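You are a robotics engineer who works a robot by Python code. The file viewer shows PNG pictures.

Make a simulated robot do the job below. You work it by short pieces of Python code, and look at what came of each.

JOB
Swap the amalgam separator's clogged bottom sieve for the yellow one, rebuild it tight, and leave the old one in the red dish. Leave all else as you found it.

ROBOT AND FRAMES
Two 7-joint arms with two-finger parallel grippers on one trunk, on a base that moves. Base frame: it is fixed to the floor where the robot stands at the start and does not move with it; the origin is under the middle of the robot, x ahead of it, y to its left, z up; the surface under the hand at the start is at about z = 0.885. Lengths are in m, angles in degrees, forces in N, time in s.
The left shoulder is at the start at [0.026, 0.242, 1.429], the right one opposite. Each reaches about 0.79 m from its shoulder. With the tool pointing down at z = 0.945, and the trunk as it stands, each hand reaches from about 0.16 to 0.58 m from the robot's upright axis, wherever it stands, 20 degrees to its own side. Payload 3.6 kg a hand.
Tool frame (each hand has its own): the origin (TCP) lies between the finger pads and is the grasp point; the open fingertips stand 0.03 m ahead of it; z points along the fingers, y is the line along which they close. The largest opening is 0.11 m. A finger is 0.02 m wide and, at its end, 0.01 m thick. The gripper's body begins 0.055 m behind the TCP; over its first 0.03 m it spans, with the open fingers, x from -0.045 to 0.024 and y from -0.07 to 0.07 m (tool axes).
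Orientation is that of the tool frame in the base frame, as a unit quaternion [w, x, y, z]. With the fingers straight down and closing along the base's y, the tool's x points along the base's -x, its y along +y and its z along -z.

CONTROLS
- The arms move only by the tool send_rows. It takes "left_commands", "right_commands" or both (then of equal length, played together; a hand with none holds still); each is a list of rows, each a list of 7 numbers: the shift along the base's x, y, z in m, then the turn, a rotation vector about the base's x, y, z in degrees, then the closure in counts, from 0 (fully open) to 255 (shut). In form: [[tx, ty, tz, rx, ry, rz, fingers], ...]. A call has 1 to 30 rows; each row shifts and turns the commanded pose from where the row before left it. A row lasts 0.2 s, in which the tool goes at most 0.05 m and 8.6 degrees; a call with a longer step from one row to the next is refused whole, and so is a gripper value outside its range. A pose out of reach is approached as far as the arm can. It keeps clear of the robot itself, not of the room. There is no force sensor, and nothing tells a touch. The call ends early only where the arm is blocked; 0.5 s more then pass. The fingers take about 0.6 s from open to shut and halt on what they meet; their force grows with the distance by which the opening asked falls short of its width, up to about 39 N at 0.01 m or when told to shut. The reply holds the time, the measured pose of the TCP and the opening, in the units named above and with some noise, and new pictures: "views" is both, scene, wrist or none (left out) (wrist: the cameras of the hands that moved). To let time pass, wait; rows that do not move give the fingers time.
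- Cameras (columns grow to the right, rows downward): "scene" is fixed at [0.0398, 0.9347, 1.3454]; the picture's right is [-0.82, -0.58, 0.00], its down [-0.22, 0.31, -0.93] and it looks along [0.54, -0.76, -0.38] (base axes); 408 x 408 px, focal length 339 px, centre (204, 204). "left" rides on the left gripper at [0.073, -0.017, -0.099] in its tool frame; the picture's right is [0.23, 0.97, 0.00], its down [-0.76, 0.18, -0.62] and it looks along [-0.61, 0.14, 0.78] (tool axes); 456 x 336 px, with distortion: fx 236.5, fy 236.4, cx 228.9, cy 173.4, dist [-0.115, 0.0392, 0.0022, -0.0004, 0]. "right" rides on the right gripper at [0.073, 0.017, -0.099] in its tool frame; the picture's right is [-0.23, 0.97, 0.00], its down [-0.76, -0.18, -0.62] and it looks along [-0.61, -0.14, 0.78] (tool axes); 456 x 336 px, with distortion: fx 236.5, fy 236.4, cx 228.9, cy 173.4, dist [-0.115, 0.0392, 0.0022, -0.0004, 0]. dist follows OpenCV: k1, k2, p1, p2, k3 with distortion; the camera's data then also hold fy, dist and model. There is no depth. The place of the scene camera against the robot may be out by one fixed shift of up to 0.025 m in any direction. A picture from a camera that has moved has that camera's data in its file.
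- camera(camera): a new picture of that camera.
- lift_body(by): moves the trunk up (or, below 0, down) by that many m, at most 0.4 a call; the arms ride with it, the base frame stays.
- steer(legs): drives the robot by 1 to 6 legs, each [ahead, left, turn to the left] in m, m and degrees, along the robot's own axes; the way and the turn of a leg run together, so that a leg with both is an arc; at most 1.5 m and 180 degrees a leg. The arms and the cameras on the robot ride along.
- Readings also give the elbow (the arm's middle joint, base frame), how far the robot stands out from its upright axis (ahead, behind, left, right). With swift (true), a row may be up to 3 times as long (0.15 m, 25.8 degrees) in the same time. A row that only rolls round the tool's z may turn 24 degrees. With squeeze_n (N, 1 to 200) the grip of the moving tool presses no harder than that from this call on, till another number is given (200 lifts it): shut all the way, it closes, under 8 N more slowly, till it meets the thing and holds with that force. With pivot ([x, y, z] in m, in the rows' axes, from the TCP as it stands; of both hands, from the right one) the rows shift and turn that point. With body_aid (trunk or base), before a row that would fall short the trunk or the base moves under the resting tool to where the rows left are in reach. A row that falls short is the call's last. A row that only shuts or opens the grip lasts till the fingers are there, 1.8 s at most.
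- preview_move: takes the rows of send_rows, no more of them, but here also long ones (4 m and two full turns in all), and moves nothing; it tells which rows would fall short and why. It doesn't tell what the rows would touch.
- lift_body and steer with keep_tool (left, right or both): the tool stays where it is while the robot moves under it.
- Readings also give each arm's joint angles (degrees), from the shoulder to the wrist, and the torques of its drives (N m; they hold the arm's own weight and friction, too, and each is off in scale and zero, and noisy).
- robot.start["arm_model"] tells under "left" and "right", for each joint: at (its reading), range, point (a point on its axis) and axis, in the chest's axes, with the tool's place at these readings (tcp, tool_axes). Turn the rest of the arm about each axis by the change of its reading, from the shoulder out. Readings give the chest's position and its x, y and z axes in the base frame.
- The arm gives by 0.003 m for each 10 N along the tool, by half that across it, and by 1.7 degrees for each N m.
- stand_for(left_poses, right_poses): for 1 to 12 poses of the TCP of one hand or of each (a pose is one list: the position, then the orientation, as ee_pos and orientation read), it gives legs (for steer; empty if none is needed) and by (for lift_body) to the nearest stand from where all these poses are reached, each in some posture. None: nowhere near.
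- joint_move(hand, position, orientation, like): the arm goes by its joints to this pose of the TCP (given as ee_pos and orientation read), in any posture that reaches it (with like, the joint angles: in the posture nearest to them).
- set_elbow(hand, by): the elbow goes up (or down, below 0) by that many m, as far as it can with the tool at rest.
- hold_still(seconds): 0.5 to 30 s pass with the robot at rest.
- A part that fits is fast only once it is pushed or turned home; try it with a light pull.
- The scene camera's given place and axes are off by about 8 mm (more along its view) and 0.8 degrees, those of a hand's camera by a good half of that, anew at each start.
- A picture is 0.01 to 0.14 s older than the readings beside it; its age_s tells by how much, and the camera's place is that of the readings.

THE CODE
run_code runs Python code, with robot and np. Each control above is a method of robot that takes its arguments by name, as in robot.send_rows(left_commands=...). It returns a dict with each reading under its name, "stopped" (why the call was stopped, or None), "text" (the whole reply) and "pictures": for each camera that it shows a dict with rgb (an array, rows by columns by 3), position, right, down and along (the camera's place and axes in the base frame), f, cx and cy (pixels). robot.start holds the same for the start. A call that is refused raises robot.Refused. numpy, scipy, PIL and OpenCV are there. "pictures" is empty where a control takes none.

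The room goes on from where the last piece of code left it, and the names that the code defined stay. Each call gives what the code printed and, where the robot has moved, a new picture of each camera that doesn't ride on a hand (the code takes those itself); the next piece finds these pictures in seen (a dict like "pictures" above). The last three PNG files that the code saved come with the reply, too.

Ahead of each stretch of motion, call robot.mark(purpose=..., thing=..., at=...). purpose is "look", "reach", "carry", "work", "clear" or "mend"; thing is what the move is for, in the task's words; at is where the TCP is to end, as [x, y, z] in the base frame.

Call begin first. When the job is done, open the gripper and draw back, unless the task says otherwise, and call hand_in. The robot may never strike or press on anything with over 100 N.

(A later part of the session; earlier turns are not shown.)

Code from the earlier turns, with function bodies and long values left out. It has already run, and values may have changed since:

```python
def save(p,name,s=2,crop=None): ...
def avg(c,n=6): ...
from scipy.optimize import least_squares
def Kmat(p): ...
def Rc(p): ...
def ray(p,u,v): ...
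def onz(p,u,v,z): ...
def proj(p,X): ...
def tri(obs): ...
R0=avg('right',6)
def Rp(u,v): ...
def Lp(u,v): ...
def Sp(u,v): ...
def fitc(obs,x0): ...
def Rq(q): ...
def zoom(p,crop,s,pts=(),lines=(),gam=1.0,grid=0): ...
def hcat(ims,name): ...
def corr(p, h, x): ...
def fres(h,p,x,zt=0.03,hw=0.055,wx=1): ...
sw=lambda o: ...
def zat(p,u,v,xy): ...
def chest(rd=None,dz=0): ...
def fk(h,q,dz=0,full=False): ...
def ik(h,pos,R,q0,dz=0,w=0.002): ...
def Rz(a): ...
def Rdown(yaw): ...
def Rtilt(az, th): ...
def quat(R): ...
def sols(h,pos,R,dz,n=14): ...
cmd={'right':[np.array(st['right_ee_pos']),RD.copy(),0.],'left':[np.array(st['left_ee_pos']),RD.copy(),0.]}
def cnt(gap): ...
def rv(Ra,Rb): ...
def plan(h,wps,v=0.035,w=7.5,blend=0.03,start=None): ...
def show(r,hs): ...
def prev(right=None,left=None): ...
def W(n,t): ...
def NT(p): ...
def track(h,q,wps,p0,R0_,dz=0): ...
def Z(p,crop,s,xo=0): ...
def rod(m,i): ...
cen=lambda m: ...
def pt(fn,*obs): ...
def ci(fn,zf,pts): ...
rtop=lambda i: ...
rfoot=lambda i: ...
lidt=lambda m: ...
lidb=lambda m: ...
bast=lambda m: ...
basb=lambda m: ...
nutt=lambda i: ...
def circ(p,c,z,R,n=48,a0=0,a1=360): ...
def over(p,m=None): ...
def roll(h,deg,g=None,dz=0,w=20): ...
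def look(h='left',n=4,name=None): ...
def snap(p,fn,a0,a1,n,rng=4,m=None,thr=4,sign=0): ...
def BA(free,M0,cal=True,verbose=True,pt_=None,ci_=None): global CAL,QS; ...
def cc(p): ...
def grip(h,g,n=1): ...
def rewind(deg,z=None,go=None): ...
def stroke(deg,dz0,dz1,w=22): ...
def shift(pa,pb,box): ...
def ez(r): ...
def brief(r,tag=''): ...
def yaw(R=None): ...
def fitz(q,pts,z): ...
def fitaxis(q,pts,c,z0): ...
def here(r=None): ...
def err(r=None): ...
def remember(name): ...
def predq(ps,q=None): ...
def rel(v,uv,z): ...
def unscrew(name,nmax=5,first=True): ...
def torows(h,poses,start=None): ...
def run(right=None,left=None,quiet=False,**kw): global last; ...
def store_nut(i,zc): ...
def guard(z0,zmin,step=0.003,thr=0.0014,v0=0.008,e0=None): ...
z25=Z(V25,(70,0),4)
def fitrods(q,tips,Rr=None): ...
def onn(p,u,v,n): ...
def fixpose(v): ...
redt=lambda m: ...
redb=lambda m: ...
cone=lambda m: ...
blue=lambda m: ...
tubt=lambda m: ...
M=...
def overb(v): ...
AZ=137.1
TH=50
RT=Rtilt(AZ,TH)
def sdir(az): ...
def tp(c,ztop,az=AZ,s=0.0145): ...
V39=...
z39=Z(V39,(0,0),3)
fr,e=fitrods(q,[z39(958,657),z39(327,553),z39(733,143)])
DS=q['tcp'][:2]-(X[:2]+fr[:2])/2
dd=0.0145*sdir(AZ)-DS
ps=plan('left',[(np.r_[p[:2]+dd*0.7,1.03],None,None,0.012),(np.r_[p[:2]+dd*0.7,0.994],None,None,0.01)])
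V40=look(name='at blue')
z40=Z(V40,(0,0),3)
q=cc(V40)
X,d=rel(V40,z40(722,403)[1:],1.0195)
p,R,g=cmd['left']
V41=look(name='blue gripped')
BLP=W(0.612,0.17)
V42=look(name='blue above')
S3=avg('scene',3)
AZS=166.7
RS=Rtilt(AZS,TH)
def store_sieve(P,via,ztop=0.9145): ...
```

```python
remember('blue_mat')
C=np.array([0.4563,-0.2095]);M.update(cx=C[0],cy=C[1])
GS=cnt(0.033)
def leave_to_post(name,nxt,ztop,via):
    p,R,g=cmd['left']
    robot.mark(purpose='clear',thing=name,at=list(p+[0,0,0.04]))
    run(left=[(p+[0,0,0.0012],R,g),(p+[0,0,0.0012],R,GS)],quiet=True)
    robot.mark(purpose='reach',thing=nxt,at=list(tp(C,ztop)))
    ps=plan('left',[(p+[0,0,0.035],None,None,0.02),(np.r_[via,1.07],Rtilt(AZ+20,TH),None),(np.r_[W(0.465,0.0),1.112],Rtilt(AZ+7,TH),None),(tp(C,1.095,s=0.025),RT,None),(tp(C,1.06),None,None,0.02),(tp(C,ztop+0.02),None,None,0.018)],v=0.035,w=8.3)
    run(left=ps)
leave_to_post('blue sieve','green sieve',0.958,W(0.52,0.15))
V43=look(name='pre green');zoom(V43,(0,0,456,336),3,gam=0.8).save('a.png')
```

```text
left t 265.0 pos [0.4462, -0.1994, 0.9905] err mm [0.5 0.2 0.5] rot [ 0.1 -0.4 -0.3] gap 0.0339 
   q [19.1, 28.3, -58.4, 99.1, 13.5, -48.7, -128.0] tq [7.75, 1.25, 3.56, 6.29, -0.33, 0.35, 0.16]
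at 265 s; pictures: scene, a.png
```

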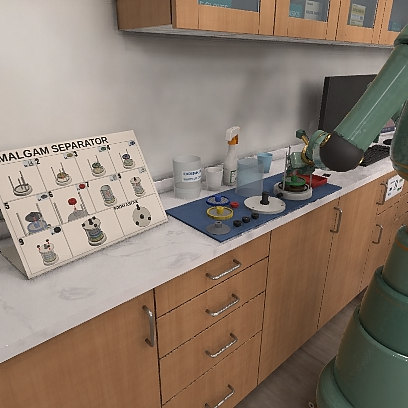

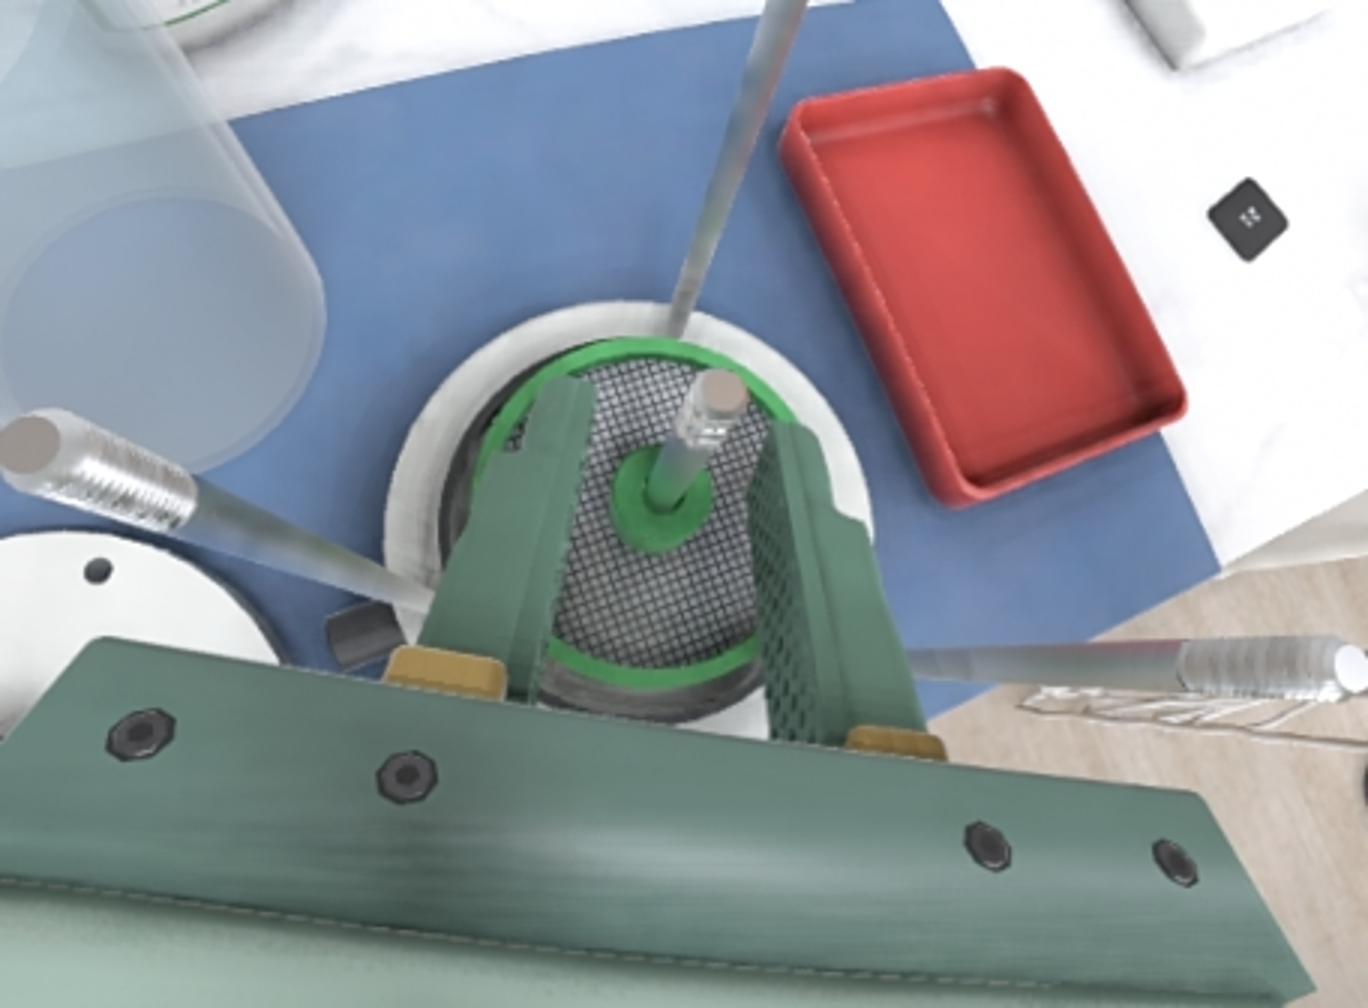

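```python
z43=Z(V43,(0,0),3);q=cc(V43)
X,d=rel(V43,z43(723,391)[1:],1.0195);print('post',X,d*1000,'hub',zat(q,*z43(665,493)[1:],X[:2]))
p=cmd['left'][0];dd=0.0145*sdir(AZ)+d[:2];print(dd*1000)
ps=plan('left',[(np.r_[p[:2]+dd*0.8,0.9715],None,None,0.008)]);run(left=ps+[ps[-1],(ps[-1][0],ps[-1][1],255)])
V44=look(name='green gripped');remember('green_on')
GP=W(0.612,0.282)
robot.mark(purpose='carry',thing='green sieve',at=list(tp(GP,0.9135,az=166.7)))
p=cmd['left'][0]
run(left=plan('left',[(p+[0,0,0.012],None,None,0.004),(np.r_[p[:2],1.059],None,None,0.01)]))
V45=look(name='green above');remember('green_above')
zoom(V44,(0,0,456,336),2.5,gam=0.8).save('a.png');zoom(V45,(90,30,350,250),4,gam=0.8,grid=10).save('b.png')
```

```text
post [ 0.4574 -0.2101  1.0195] [ 11.2002 -10.7045  29.    ] hub [ 0.4569 -0.2103  0.9592]
[ 0.5783 -0.8341]
left t 266.5 pos [0.4455, -0.1998, 0.9722] err mm [-0.7  0.5  0.7] rot [ 0.1 -0.4 -0.3] gap 0.0202 
   q [18.6, 27.3, -58.9, 95.5, 10.7, -45.2, -127.9] tq [8.32, 0.4, 3.08, 5.49, -0.41, 0.43, 0.11]
left t 269.0 pos [0.4461, -0.2007, 1.0595] err mm [-0.1 -0.4  0.5] rot [ 0.2 -0.4 -0.3] gap 0.0202 
   q [22.1, 30.9, -56.2, 111.3, 23.7, -62.5, -126.3] tq [8.51, 1.18, 3.87, 5.48, -0.39, 0.44, 0.11]
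at 269 s; pictures: scene, a.png, b.png
```

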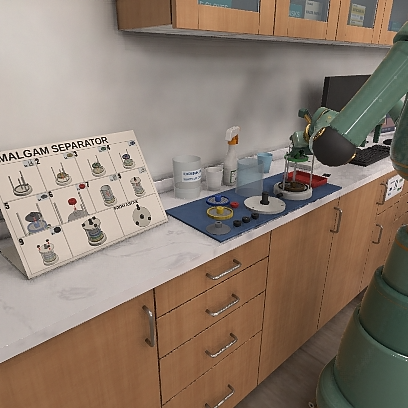

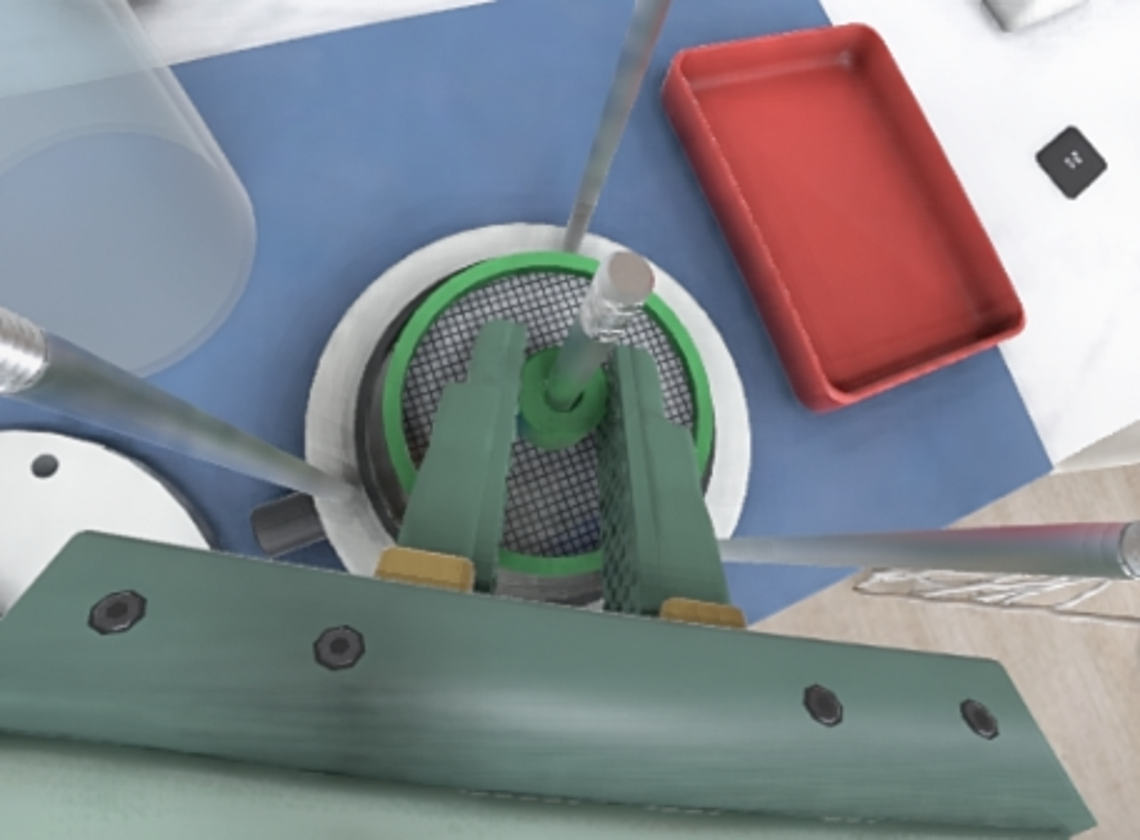

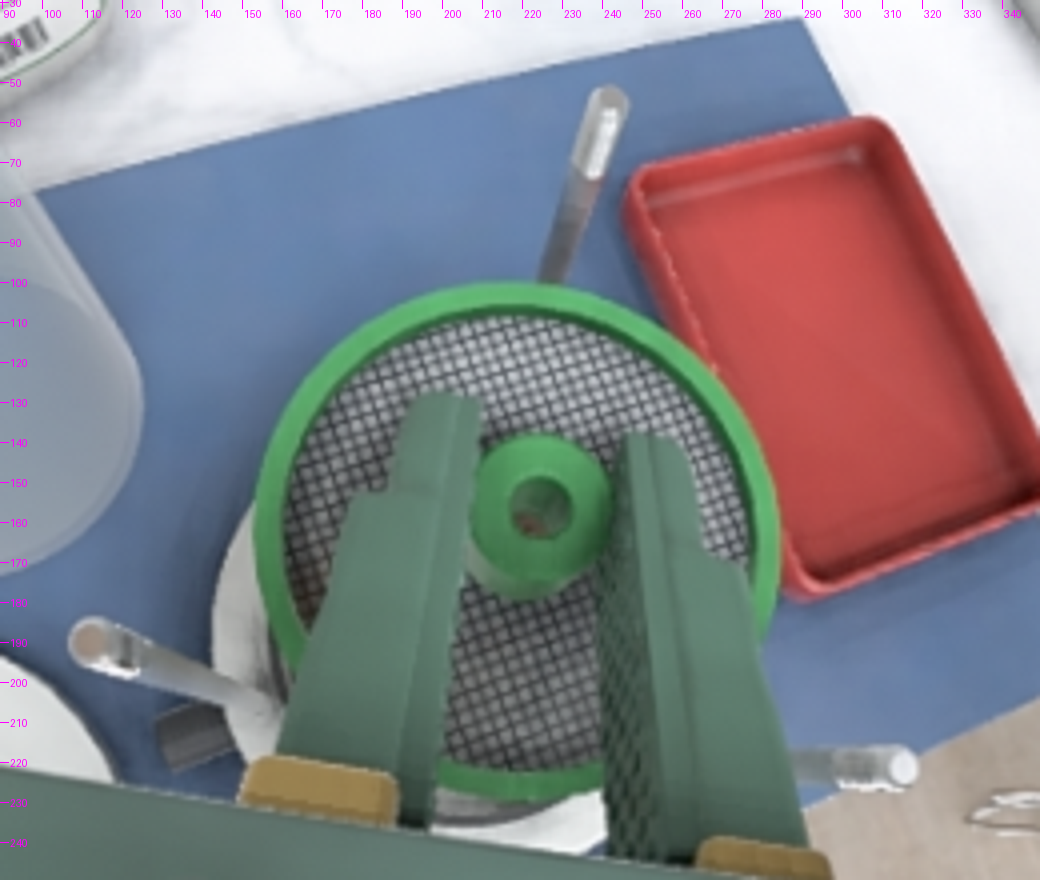

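```python
store_sieve(GP,W(0.52,0.19),ztop=0.9135)
```

```text
(array([  35.,   42.,  -62.,   49.,   37.,   -6., -144.]), np.float64(0.0))
20 rows: every row is in reach
left t 273.3 pos [0.6459, 0.1375, 0.9321] err mm [-0.3  0.5  0.6] rot [ 0.2 -0.4 -0.1] gap 0.0202 
   q [34.0, 42.4, -61.1, 49.5, 34.6, -6.3, -142.6] tq [11.47, 8.19, 3.92, 2.31, -0.01, 0.67, 0.1]
g t 273.9 pos [0.6461, 0.137, 0.9279] err [-0.1  0.   0.4] gap 0.0202 q7 -142.8 tq [11.28, 7.92, 4.18, 1.97, -0.11, 0.62, 0.1]
g t 274.5 pos [0.647, 0.1389, 0.9246] err [0.8 1.9 1.1] gap 0.0202 q7 -142.8 tq [9.06, 6.43, 2.95, 2.26, -0.12, 0.24, 0.08]
g t 274.9 pos [0.6469, 0.1389, 0.9245] err [0.7 1.9 5. ] gap 0.0199 q7 -142.8 tq [4.68, 5.28, 0.74, 1.14, -0.12, -0.76, 0.07]
True
at 275 s; pictures: scene, a.png, c.png
```

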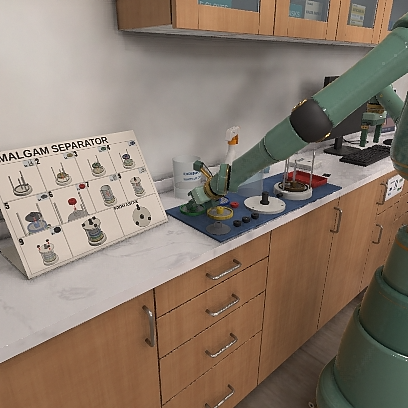

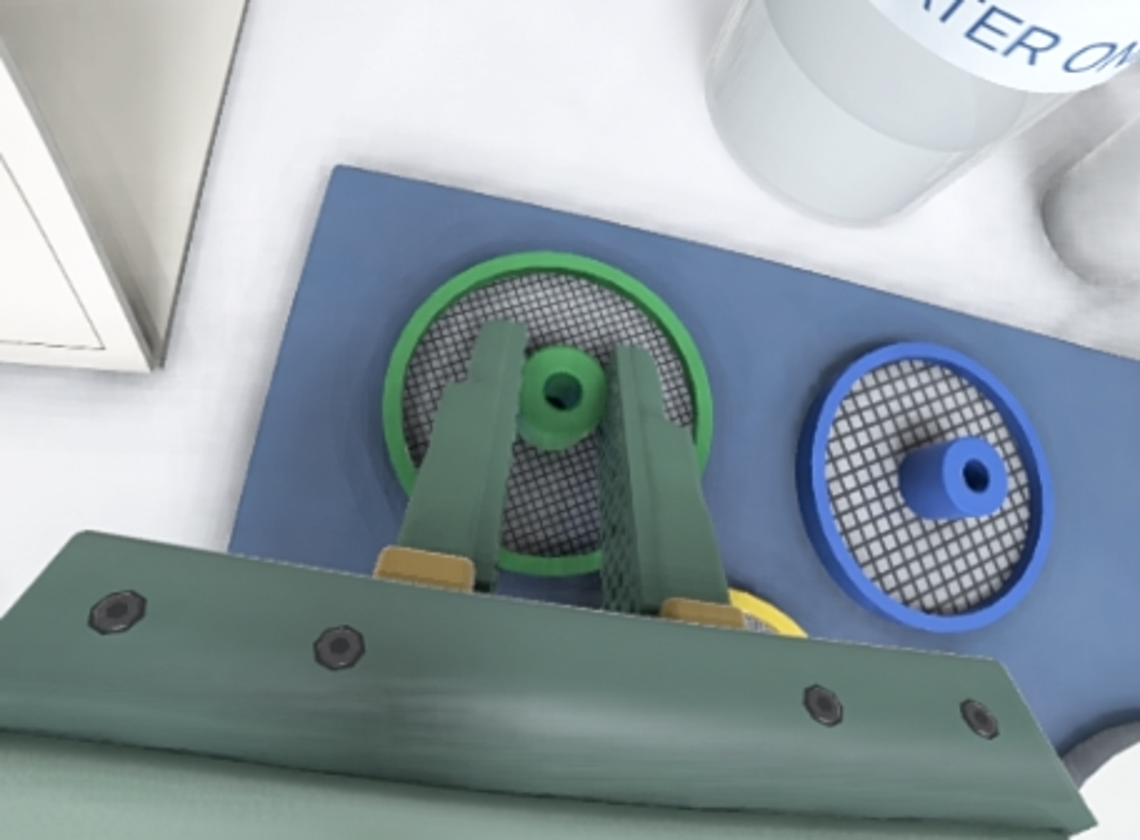

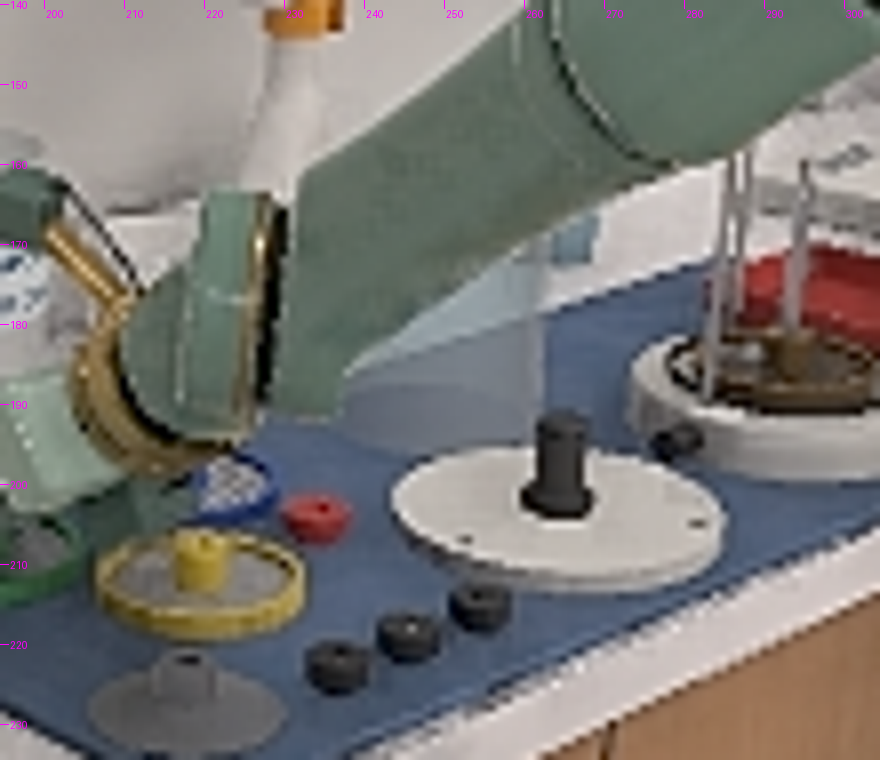

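```python
remember('green_mat')
p,R,g=cmd['left'];run(left=[(p+[0,0,0.0033],R,g)],quiet=True)
leave_to_post('green sieve','clogged sieve',0.9365,W(0.515,0.19))
V46=look(name='pre old');zoom(V46,(0,0,456,336),3,gam=0.8).save('a.png')
S3=avg('scene',3);zoom(S3,(255,100,345,205),9,grid=10,gam=0.8).save('c.png')
```

```text
left t 281.4 pos [0.4442, -0.2005, 0.969] err mm [-1.5 -0.9  0.5] rot [ 0.2 -0.1 -0.3] gap 0.0329 
   q [18.6, 27.2, -59.2, 94.9, 10.5, -44.7, -127.8] tq [7.44, 0.1, 3.13, 5.82, -0.43, 0.52, 0.13]
at 281 s; pictures: scene, a.png, c.png
```

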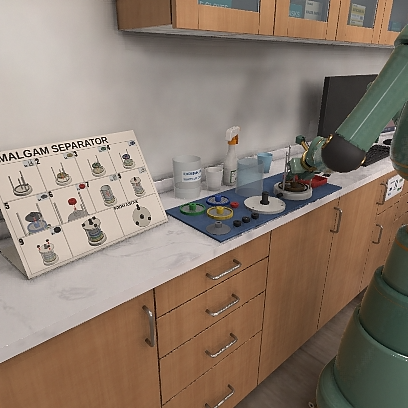

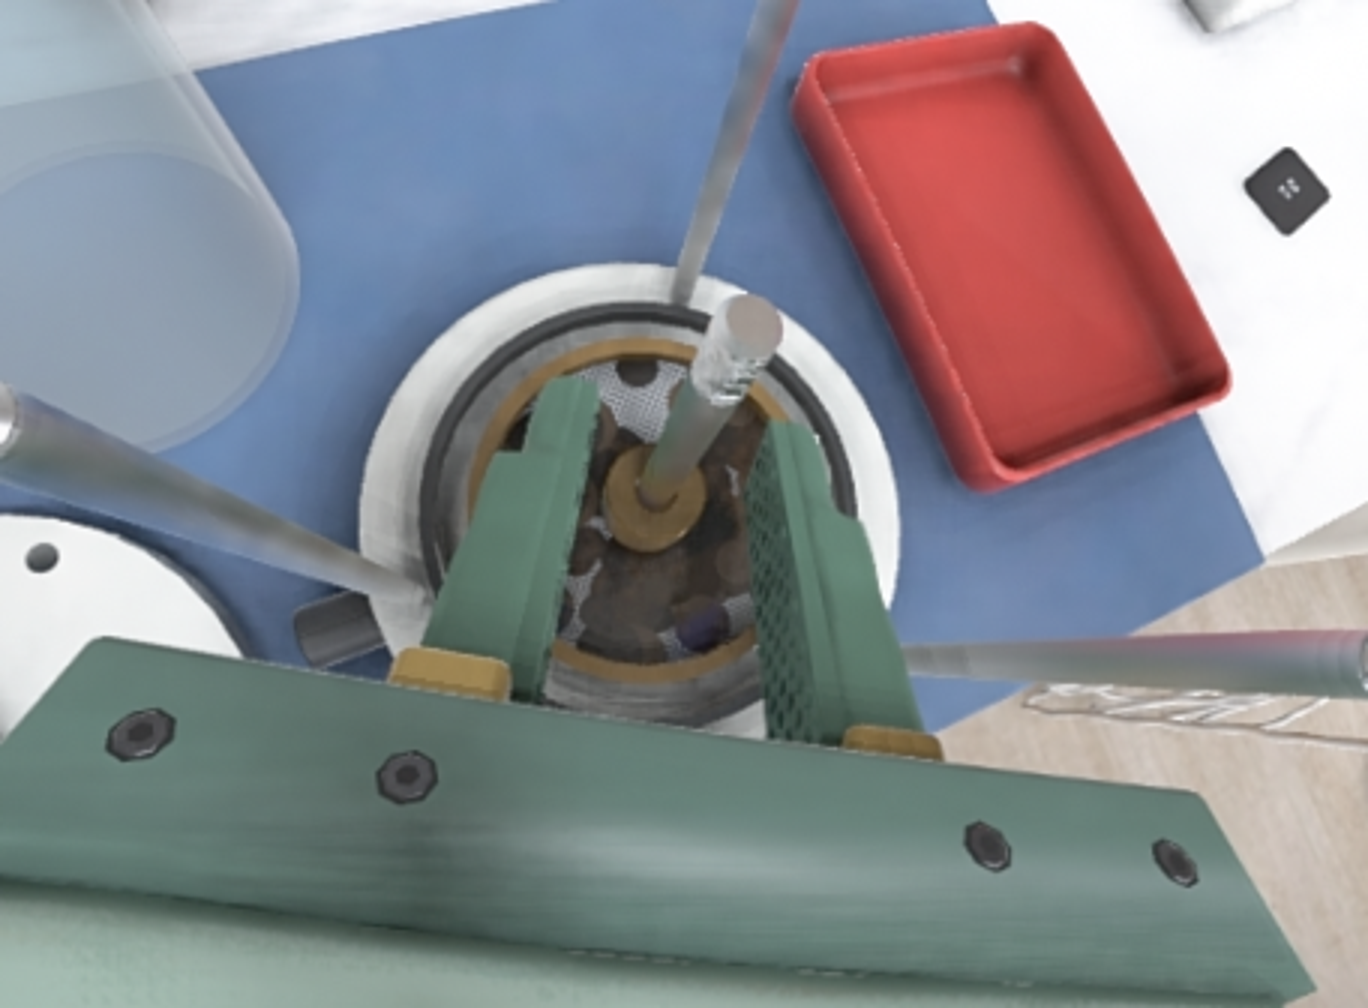

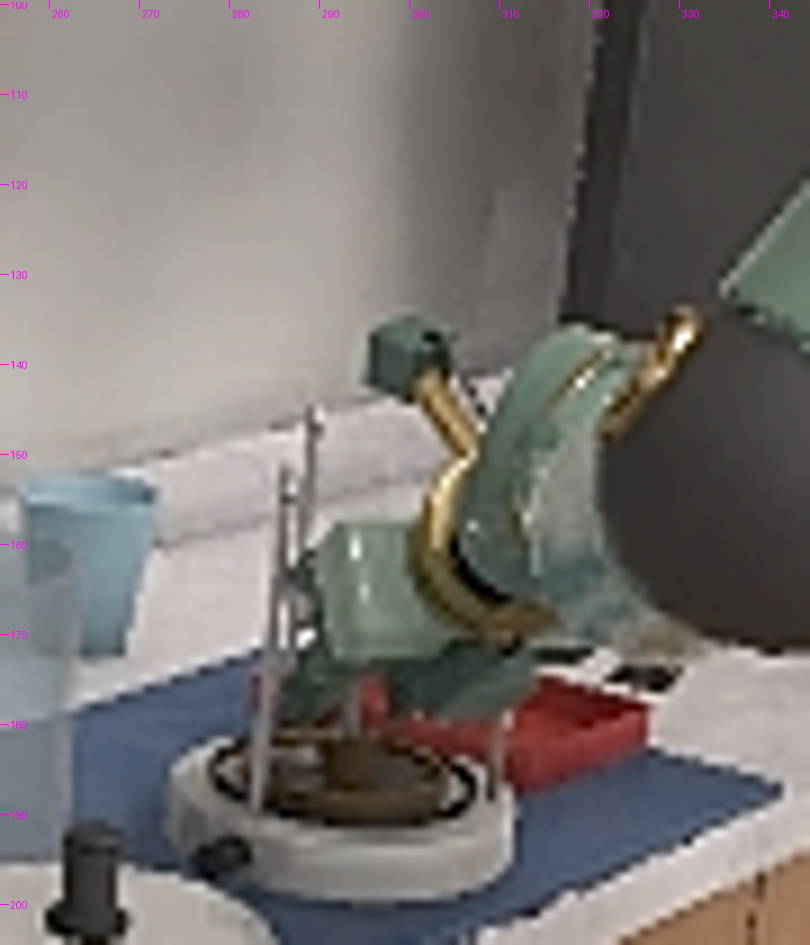

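```python
z46=Z(V46,(0,0),3);q=cc(V46)
X,d=rel(V46,z46(752,322)[1:],1.0195);print('post',X,d*1000,'hub',zat(q,*z46(657,493)[1:],X[:2]),fitz(q,[z46(*a) for a in[(607,490),(707,490),(657,443),(657,541)]],0.937))
p=cmd['left'][0];dd=0.0145*sdir(AZ)+d[:2];print(dd*1000)
ps=plan('left',[(np.r_[p[:2]+dd*0.8,0.9495],None,None,0.007)]);run(left=ps+[ps[-1],(ps[-1][0],ps[-1][1],255)])
V47=look(name='old gripped');remember('old_on')
robot.mark(purpose='carry',thing='clogged sieve',at=list(tp(W(0.535,-0.247),0.917,az=150)))
p=cmd['left'][0]
run(left=plan('left',[(p+[0,0,0.009],None,None,0.003)]))
V47b=look()
zoom(V47,(0,0,456,336),2.5,gam=0.8).save('a.png');zoom(V47b,(0,0,456,336),2.5,gam=0.8).save('b.png')
```

```text
post [ 0.4561 -0.2096  1.0195] [11.8941 -9.1247 50.5   ] hub [ 0.4557 -0.2098  0.9378] (array([ 0.456 , -0.2103,  0.011 ]), np.float64(1.8677228994881523e-05))
[1.2722 0.7458]
left t 282.8 pos [0.4456, -0.2001, 0.9499] err mm [-1.1 -1.1  0.4] rot [ 0.2 -0.1 -0.3] gap 0.02 
   q [18.4, 26.0, -59.7, 90.5, 7.7, -40.5, -127.9] tq [8.03, 0.53, 3.67, 5.82, -0.38, 0.3, 0.15]
left t 283.7 pos [0.4451, -0.1985, 0.9591] err mm [-1.6  0.5  0.6] rot [ 0.1  0.  -0.4] gap 0.02 
   q [17.8, 26.1, -58.2, 92.4, 9.8, -42.4, -129.6] tq [8.22, 0.91, 3.29, 6.23, -0.42, 0.39, 0.17]
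at 284 s; pictures: scene, a.png, b.png
```

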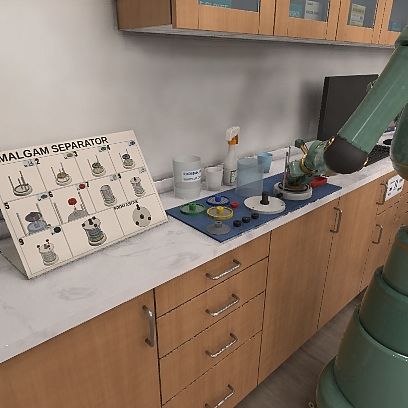

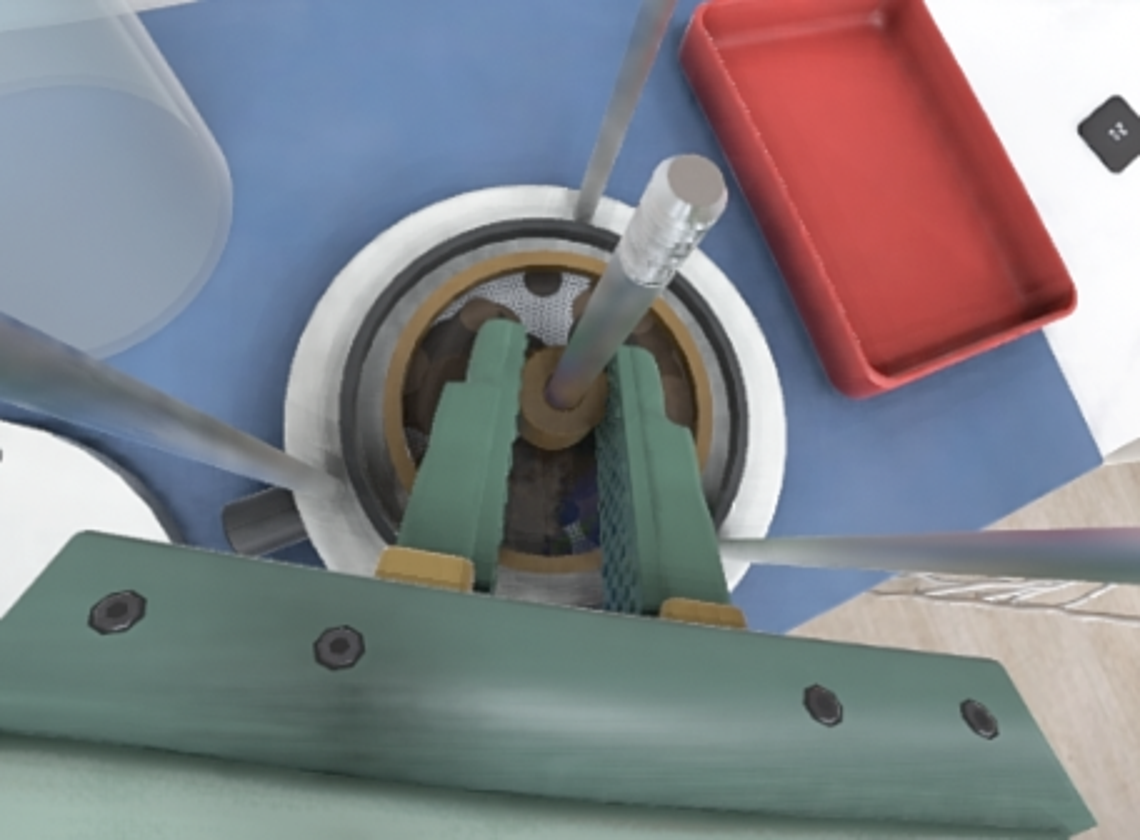

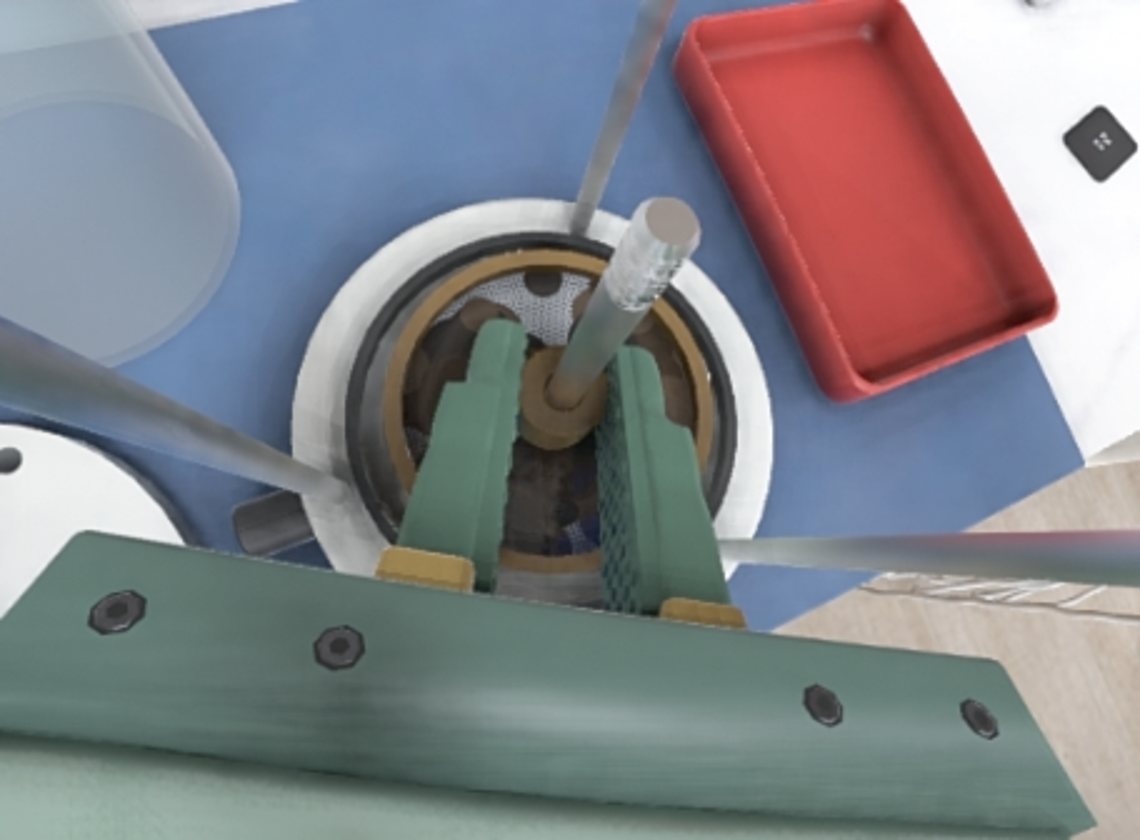

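```python
p=cmd['left'][0]
run(left=plan('left',[(np.r_[p[:2],1.059],None,None,0.012)]))
V48=look(name='old above');remember('old_above')
zoom(V48,(90,30,370,250),4,gam=0.8,grid=10).save('a.png')
# dish rim: (side, view, u, v); sides 0:+t 1:-t 2:+n 3:-n
D=[(0,z43(812,150)),(0,z43(880,305)),(0,z43(945,452)),(1,z43(1040,115)),(1,z43(1110,245)),(1,z43(1175,370)),(2,z43(850,91)),(2,z43(970,71)),(3,z43(1020,480)),(3,z43(1140,432)),
   (0,z25(540,577)),(0,z25(820,640)),(1,z25(520,790)),(1,z25(740,826)),(3,z25(470,690)),(3,z25(460,750)),(2,z25(865,715)),(2,z25(825,790))]
def fd(x):
    c=x[:2];u=np.array([np.cos(x[2]),np.sin(x[2])]);w=np.array([-u[1],u[0]]);r=[]
    for s,(v,a,b) in D:
        X=onz(cc(v),a,b,x[5])[:2]-c;r.append([X@w-x[4],X@w+x[4],X@u-x[3],X@u+x[3]][s])
    return np.array(r)*1000
r=least_squares(fd,[0.467,-0.365,-0.23,0.077,0.05,0.912]);print(r.x,np.degrees(r.x[2]),NT(r.x[:2]),r.fun.round(1));DC=r.x[:2]
```

```text
left t 286.1 pos [0.4465, -0.1988, 1.0597] err mm [-0.2  0.2  0.7] rot [ 0.1  0.  -0.4] gap 0.02 
   q [22.6, 31.4, -56.5, 111.6, 24.6, -62.7, -125.9] tq [8.7, 0.5, 3.84, 5.66, -0.4, 0.37, 0.13]
[ 0.4675 -0.347  -0.2389  0.0681  0.046   0.9333] -13.689649530099866 [ 0.5347 -0.2301] [-1.9 -0.8 -1.   1.  -0.2 -1.9 -1.1 -0.8  0.8  1.2  2.8  0.9  0.1  1.  -1.  -1.   1.3  0.6]
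at 286 s; pictures: scene, a.png
```

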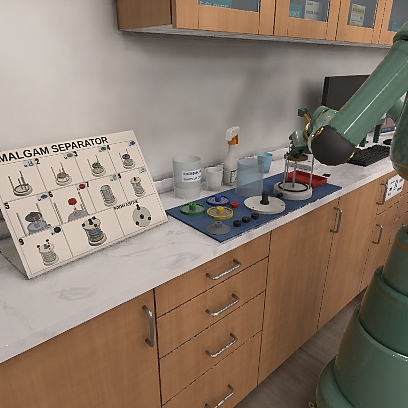

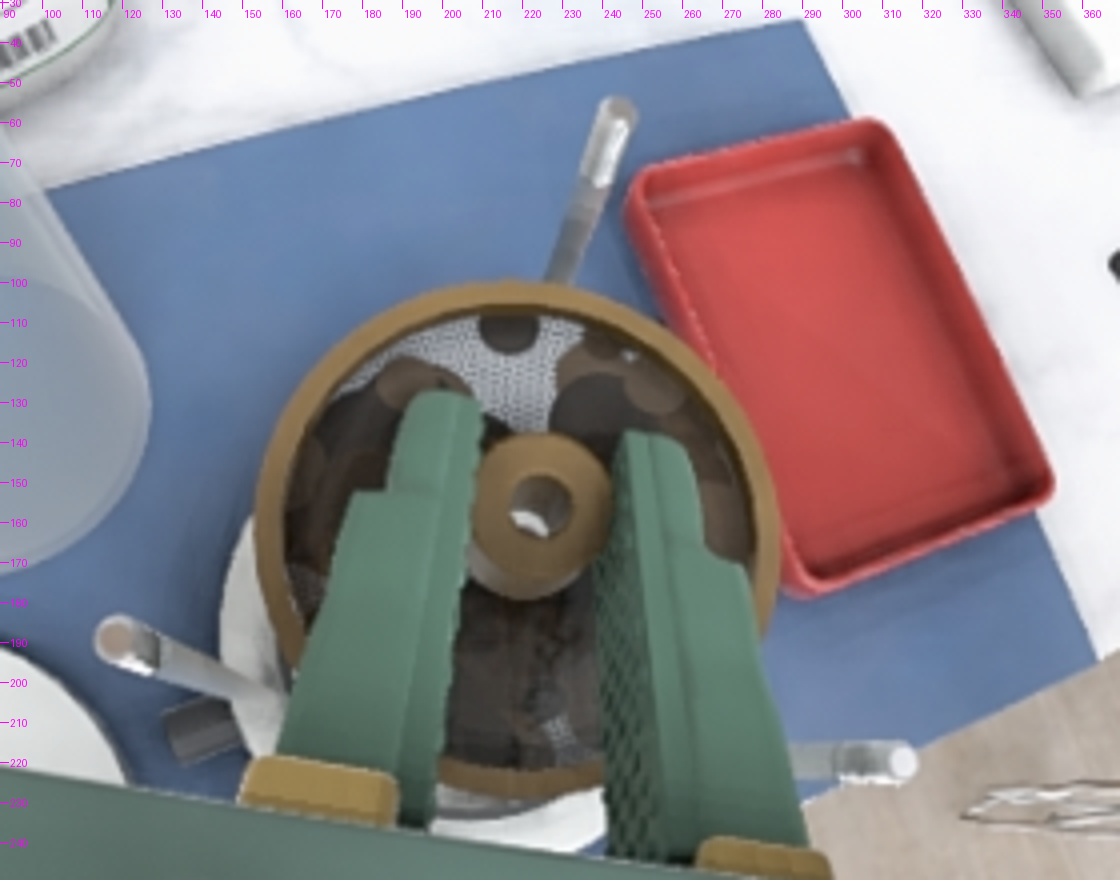

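```python
D2=D+[(1,fr(465,300)),(1,fr(483,460)),(0,fr(696,300)),(0,fr(675,460)),(2,fr(520,501)),(2,fr(640,501)),(3,fr(520,250)),(3,fr(640,250))]
D=D2
r=least_squares(fd,[0.467,-0.365,-0.23,0.077,0.05,0.912],loss='soft_l1');print(r.x,np.degrees(r.x[2]),NT(r.x[:2]),r.fun.round(1));DC=r.x[:2]
AZD=168;p=cmd['left'][0]
ps=plan('left',[(np.r_[p[:2],1.116],None,None,0.018),(np.r_[W(0.50,-0.19),1.122],Rtilt(153,TH),None),(tp(DC,1.09,AZD),Rtilt(AZD,TH),None),(tp(DC,0.965,AZD),None,None,0.028)],v=0.03,w=8.3)
print(predq(ps));r=prev(left=ps+plan('left',[(tp(DC,0.91,AZD),None,None)],start=ps[-1]))
q_,_=predq(ps);print([np.r_[NT(x),x[2]].round(3) for x in fk('left',q_,0,True)[2][3:6]])
```

```text
Traceback (most recent call last):
  File "code67", line 2, in <module>
    D2=D+[(1,fr(465,300)),(1,fr(483,460)),(0,fr(696,300)),(0,fr(675,460)),(2,fr(520,501)),(2,fr(640,501)),(3,fr(520,250)),(3,fr(640,250))]
             ~~^^^^^^^^^
TypeError: 'numpy.ndarray' object is not callable
at 286 s; pictures: none, as the robot has not moved
```

```python
zr=Z(R0,(0,0),2.5)
D=D+[(1,zr(465,300)),(1,zr(483,460)),(0,zr(696,300)),(0,zr(675,460)),(2,zr(520,501)),(2,zr(640,501)),(3,zr(520,250)),(3,zr(640,250))]
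r=least_squares(fd,[0.467,-0.365,-0.23,0.077,0.05,0.912],loss='soft_l1');print(r.x,np.degrees(r.x[2]),NT(r.x[:2]),r.fun.round(1));DC=r.x[:2]
AZD=168;p=cmd['left'][0]
ps=plan('left',[(np.r_[p[:2],1.116],None,None,0.018),(np.r_[W(0.50,-0.19),1.122],Rtilt(153,TH),None),(tp(DC,1.09,AZD),Rtilt(AZD,TH),None),(tp(DC,0.965,AZD),None,None,0.028)],v=0.03,w=8.3)
print(predq(ps));r=prev(left=ps+plan('left',[(tp(DC,0.91,AZD),None,None)],start=ps[-1]))
q_,_=predq(ps);print([np.r_[NT(x),x[2]].round(3) for x in fk('left',q_,0,True)[2][3:6]])
```

```text
[ 0.4683 -0.364  -0.2286  0.0739  0.0507  0.9154] -13.096990342959428 [ 0.5394 -0.2464] [-3.  -1.2 -0.8  0.4 -0.4 -1.8  2.3  2.1  2.2  2.   3.9  0.7  4.   4.  -0.6 -0.8 -0.2 -1.3 -0.5 -0.8  0.1  1.  -0.8 -0.2 -0.3 -0.4]
(array([ 31., -12., -66.,  56.,  -7., -73., -80.]), np.float64(0.0))
16 rows: left hand would fall short: row 16 (row 16: the arm would meet the robot's body; short by 0.009 m and 0.0 degrees; the last pose is in reach with the trunk moved by -0.05 m; with body_aid the robot looks for a place from which the rows are in reach)
[array([ 0.234, -0.012,  1.176]), array([ 0.287, -0.082,  1.134]), array([ 0.382, -0.25 ,  1.101])]
at 286 s; pictures: scene
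```

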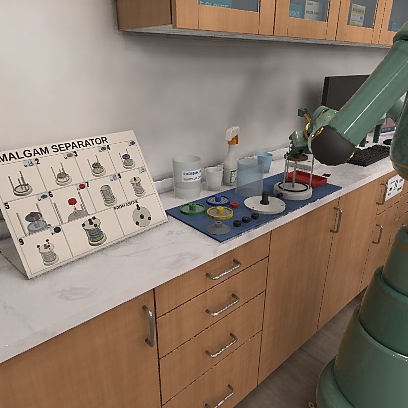

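```python
def dishpath(az,n):
    P=W(n,-0.2455);p=cmd['left'][0]
    ps=plan('left',[(np.r_[p[:2],1.116],None,None,0.018),(np.r_[W(0.50,-0.19),1.122],Rtilt((AZ+az)/2,TH),None),(tp(P,1.09,az),Rtilt(az,TH),None),(tp(P,0.95,az),None,None,0.028)],v=0.03,w=8.3)
    return P,ps
for az,n in[(162,0.535),(158,0.535),(162,0.52),(158,0.52)]:
    P,ps=dishpath(az,n);print(az,n,predq(ps));prev(left=ps+plan('left',[(tp(P,0.91,az),None,None,0.01)],start=ps[-1]))
```

```text
162 0.535 (array([ 30.,  -9., -68.,  58.,  -7., -67., -85.]), np.float64(0.0))
18 rows: every row is in reach
158 0.535 (array([ 30.,  -7., -69.,  60.,  -6., -64., -89.]), np.float64(0.0))
18 rows: every row is in reach
162 0.52 (array([ 28.,  -8., -69.,  61.,  -7., -69., -84.]), np.float64(0.0))
18 rows: every row is in reach
158 0.52 (array([ 28.,  -6., -69.,  64.,  -6., -66., -89.]), np.float64(0.0))
18 rows: every row is in reach
at 286 s; pictures: scene
```

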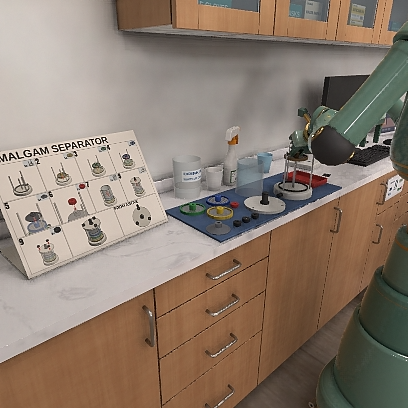

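```python
AZD=162;DP,ps=dishpath(AZD,0.533)
robot.mark(purpose='carry',thing='clogged sieve',at=list(tp(DP,0.917,AZD)))
run(left=ps)
V49=look(name='over dish');zoom(V49,(0,0,456,336),3,gam=0.8).save('a.png')
```

```text
left t 289.3 pos [0.4483, -0.3576, 0.9629] err mm [-0.  -0.7  0.9] rot [ 0.3 -0.1 -0.2] gap 0.02 
   q [29.3, -9.1, -67.3, 57.9, -7.9, -66.9, -85.9] tq [9.33, -6.74, 2.08, 6.0, -0.67, -0.12, 0.12]
at 289 s; pictures: scene, a.png
```

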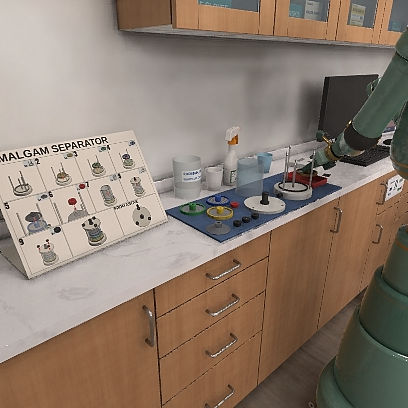

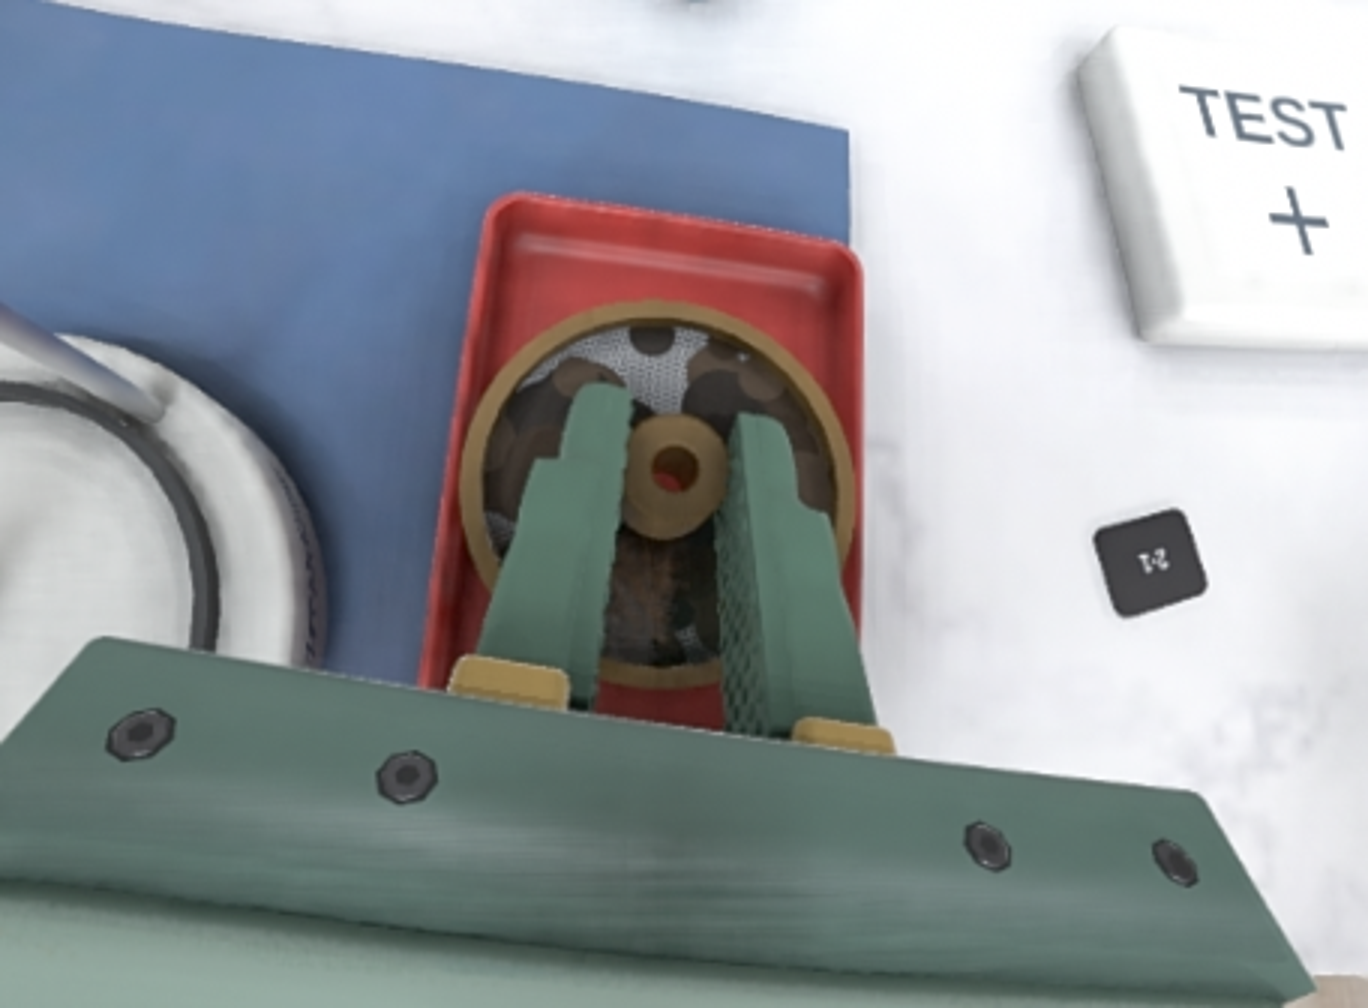

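```python
z49=Z(V49,(0,0),3);q=cc(V49)
for zz in(0.912,0.916):
    print([NT(onz(q,*z49(*a)[1:],zz)).round(4) for a in[(482,230),(448,440),(421,670),(863,300),(866,480),(866,620),(560,195),(800,232)]])
hub=onz(q,*z49(674,467)[1:],q['tcp'][2]-0.0135);print('hub',NT(hub))
tm=np.mean([NT(onz(q,*z49(*a)[1:],0.914))[1] for a in[(448,440),(866,480)]]);dt=tm-NT(hub)[1];print('dt',dt)
p=cmd['left'][0]
run(left=plan('left',[(p+np.r_[W(0,dt),-0.008],None,None,0.008),(np.r_[p[:2]+W(0,dt),0.934],None,None,0.008)]))
print(guard(2,0.922,step=0.003,e0=0.0007))
V50=look(name='in dish');zoom(V50,(0,0,456,336),3,gam=0.8).save('a.png')
```

```text
[array([ 0.6034, -0.1962]), array([ 0.5459, -0.1959]), array([ 0.4917, -0.1966]), array([ 0.5993, -0.3005]), array([ 0.5473, -0.3016]), array([ 0.5109, -0.3022]), array([ 0.6172, -0.2149]), array([ 0.6175, -0.2817])]
[array([ 0.6009, -0.197 ]), array([ 0.5448, -0.1967]), array([ 0.4919, -0.1974]), array([ 0.5969, -0.2988]), array([ 0.5461, -0.2998]), array([ 0.5106, -0.3004]), array([ 0.6144, -0.2152]), array([ 0.6147, -0.2804])]
hub [ 0.5345 -0.246 ]
dt -0.0025249221481146167
left t 290.6 pos [0.4491, -0.3586, 0.9352] err mm [1.4 0.8 1.2] rot [ 0.4  0.  -0.3] gap 0.02 
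   q [33.0, -11.1, -75.0, 48.0, -7.4, -62.0, -78.4] tq [9.85, -8.02, 2.04, 5.08, -0.79, -0.08, 0.13]
g t 291.0 pos [0.4478, -0.3603, 0.9307] err [ 0.1 -0.9 -0.3] gap 0.02 q7 -77.9 tq [10.32, -6.98, 2.23, 5.1, -0.65, -0.29, 0.1]
g t 291.6 pos [0.4482, -0.3593, 0.9302] err [0.5 0.1 2.2] gap 0.02 q7 -75.1 tq [8.55, -6.46, 1.49, 3.59, -0.19, -0.01, 0.11]
True
at 292 s; pictures: scene, a.png
```

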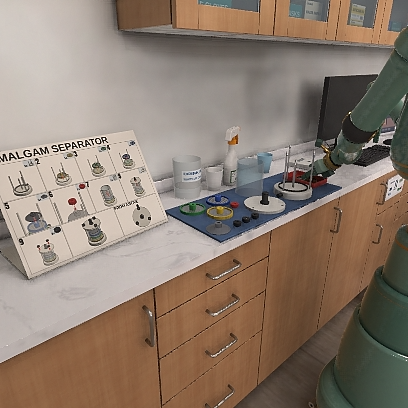

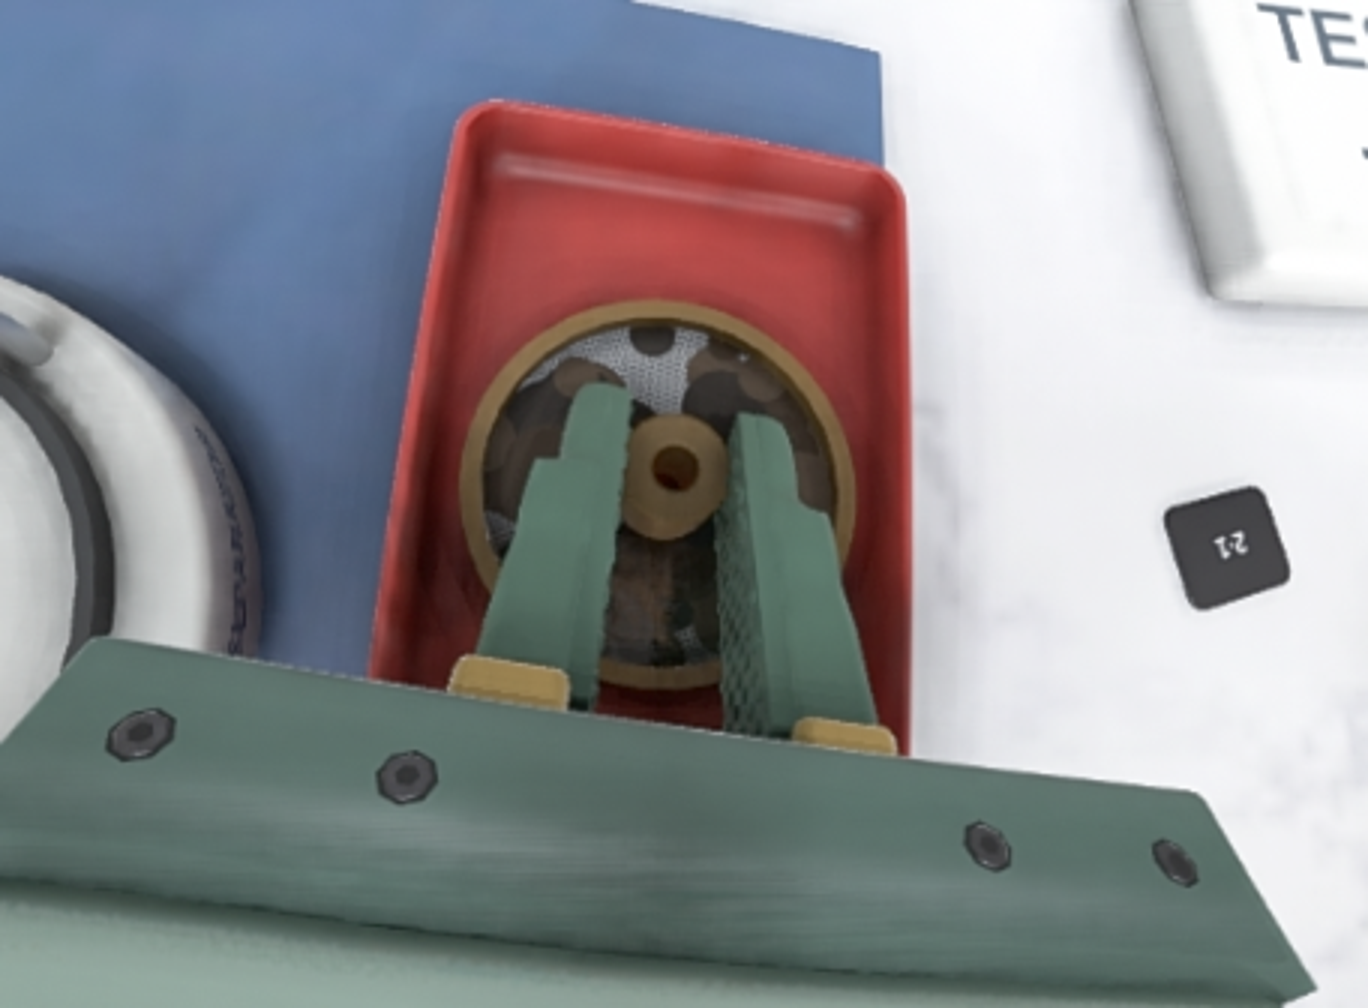

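```python
p,R,g=cmd['left']
robot.mark(purpose='clear',thing='clogged sieve',at=list(p+[0,0,0.05]))
run(left=[(p+[0,0,0.0014],R,g),(p+[0,0,0.0014],R,GS)],quiet=True)
YC=np.array([0.5695,0.106])
robot.mark(purpose='reach',thing='yellow sieve',at=list(tp(YC,0.914,AZS)))
ps=plan('left',[(p+[0,0,0.035],None,None,0.02),(np.r_[W(0.51,-0.235),1.115],None,None),(np.r_[W(0.495,-0.1),1.125],None,None),(np.r_[W(0.495,0.05),1.11],None,None),(tp(YC,0.985,AZS),RS,None),(tp(YC,0.94,AZS),None,None,0.02)],v=0.04,w=8.3)
print(predq(ps));r=prev(left=ps+plan('left',[(tp(YC,0.91,AZS),None,None)],start=ps[-1]))
if 'every row is in reach' in r['text']:
    run(left=ps)
    V51=look(name='pre yellow');zoom(V51,(0,0,456,336),3,gam=0.9).save('a.png')
```

```text
(array([  14.,   52.,  -47.,   83.,    3.,  -26., -105.]), np.float64(0.0))
22 rows: every row is in reach
left t 297.6 pos [0.5557, 0.1094, 0.952] err mm [0.3 0.  0. ] rot [ 0.1 -0.3 -0.3] gap 0.0329 
   q [14.9, 52.8, -49.5, 83.1, 1.6, -25.8, -102.2] tq [7.73, 8.65, 4.62, 3.22, -0.21, 0.13, 0.09]
at 298 s; pictures: scene, a.png
```

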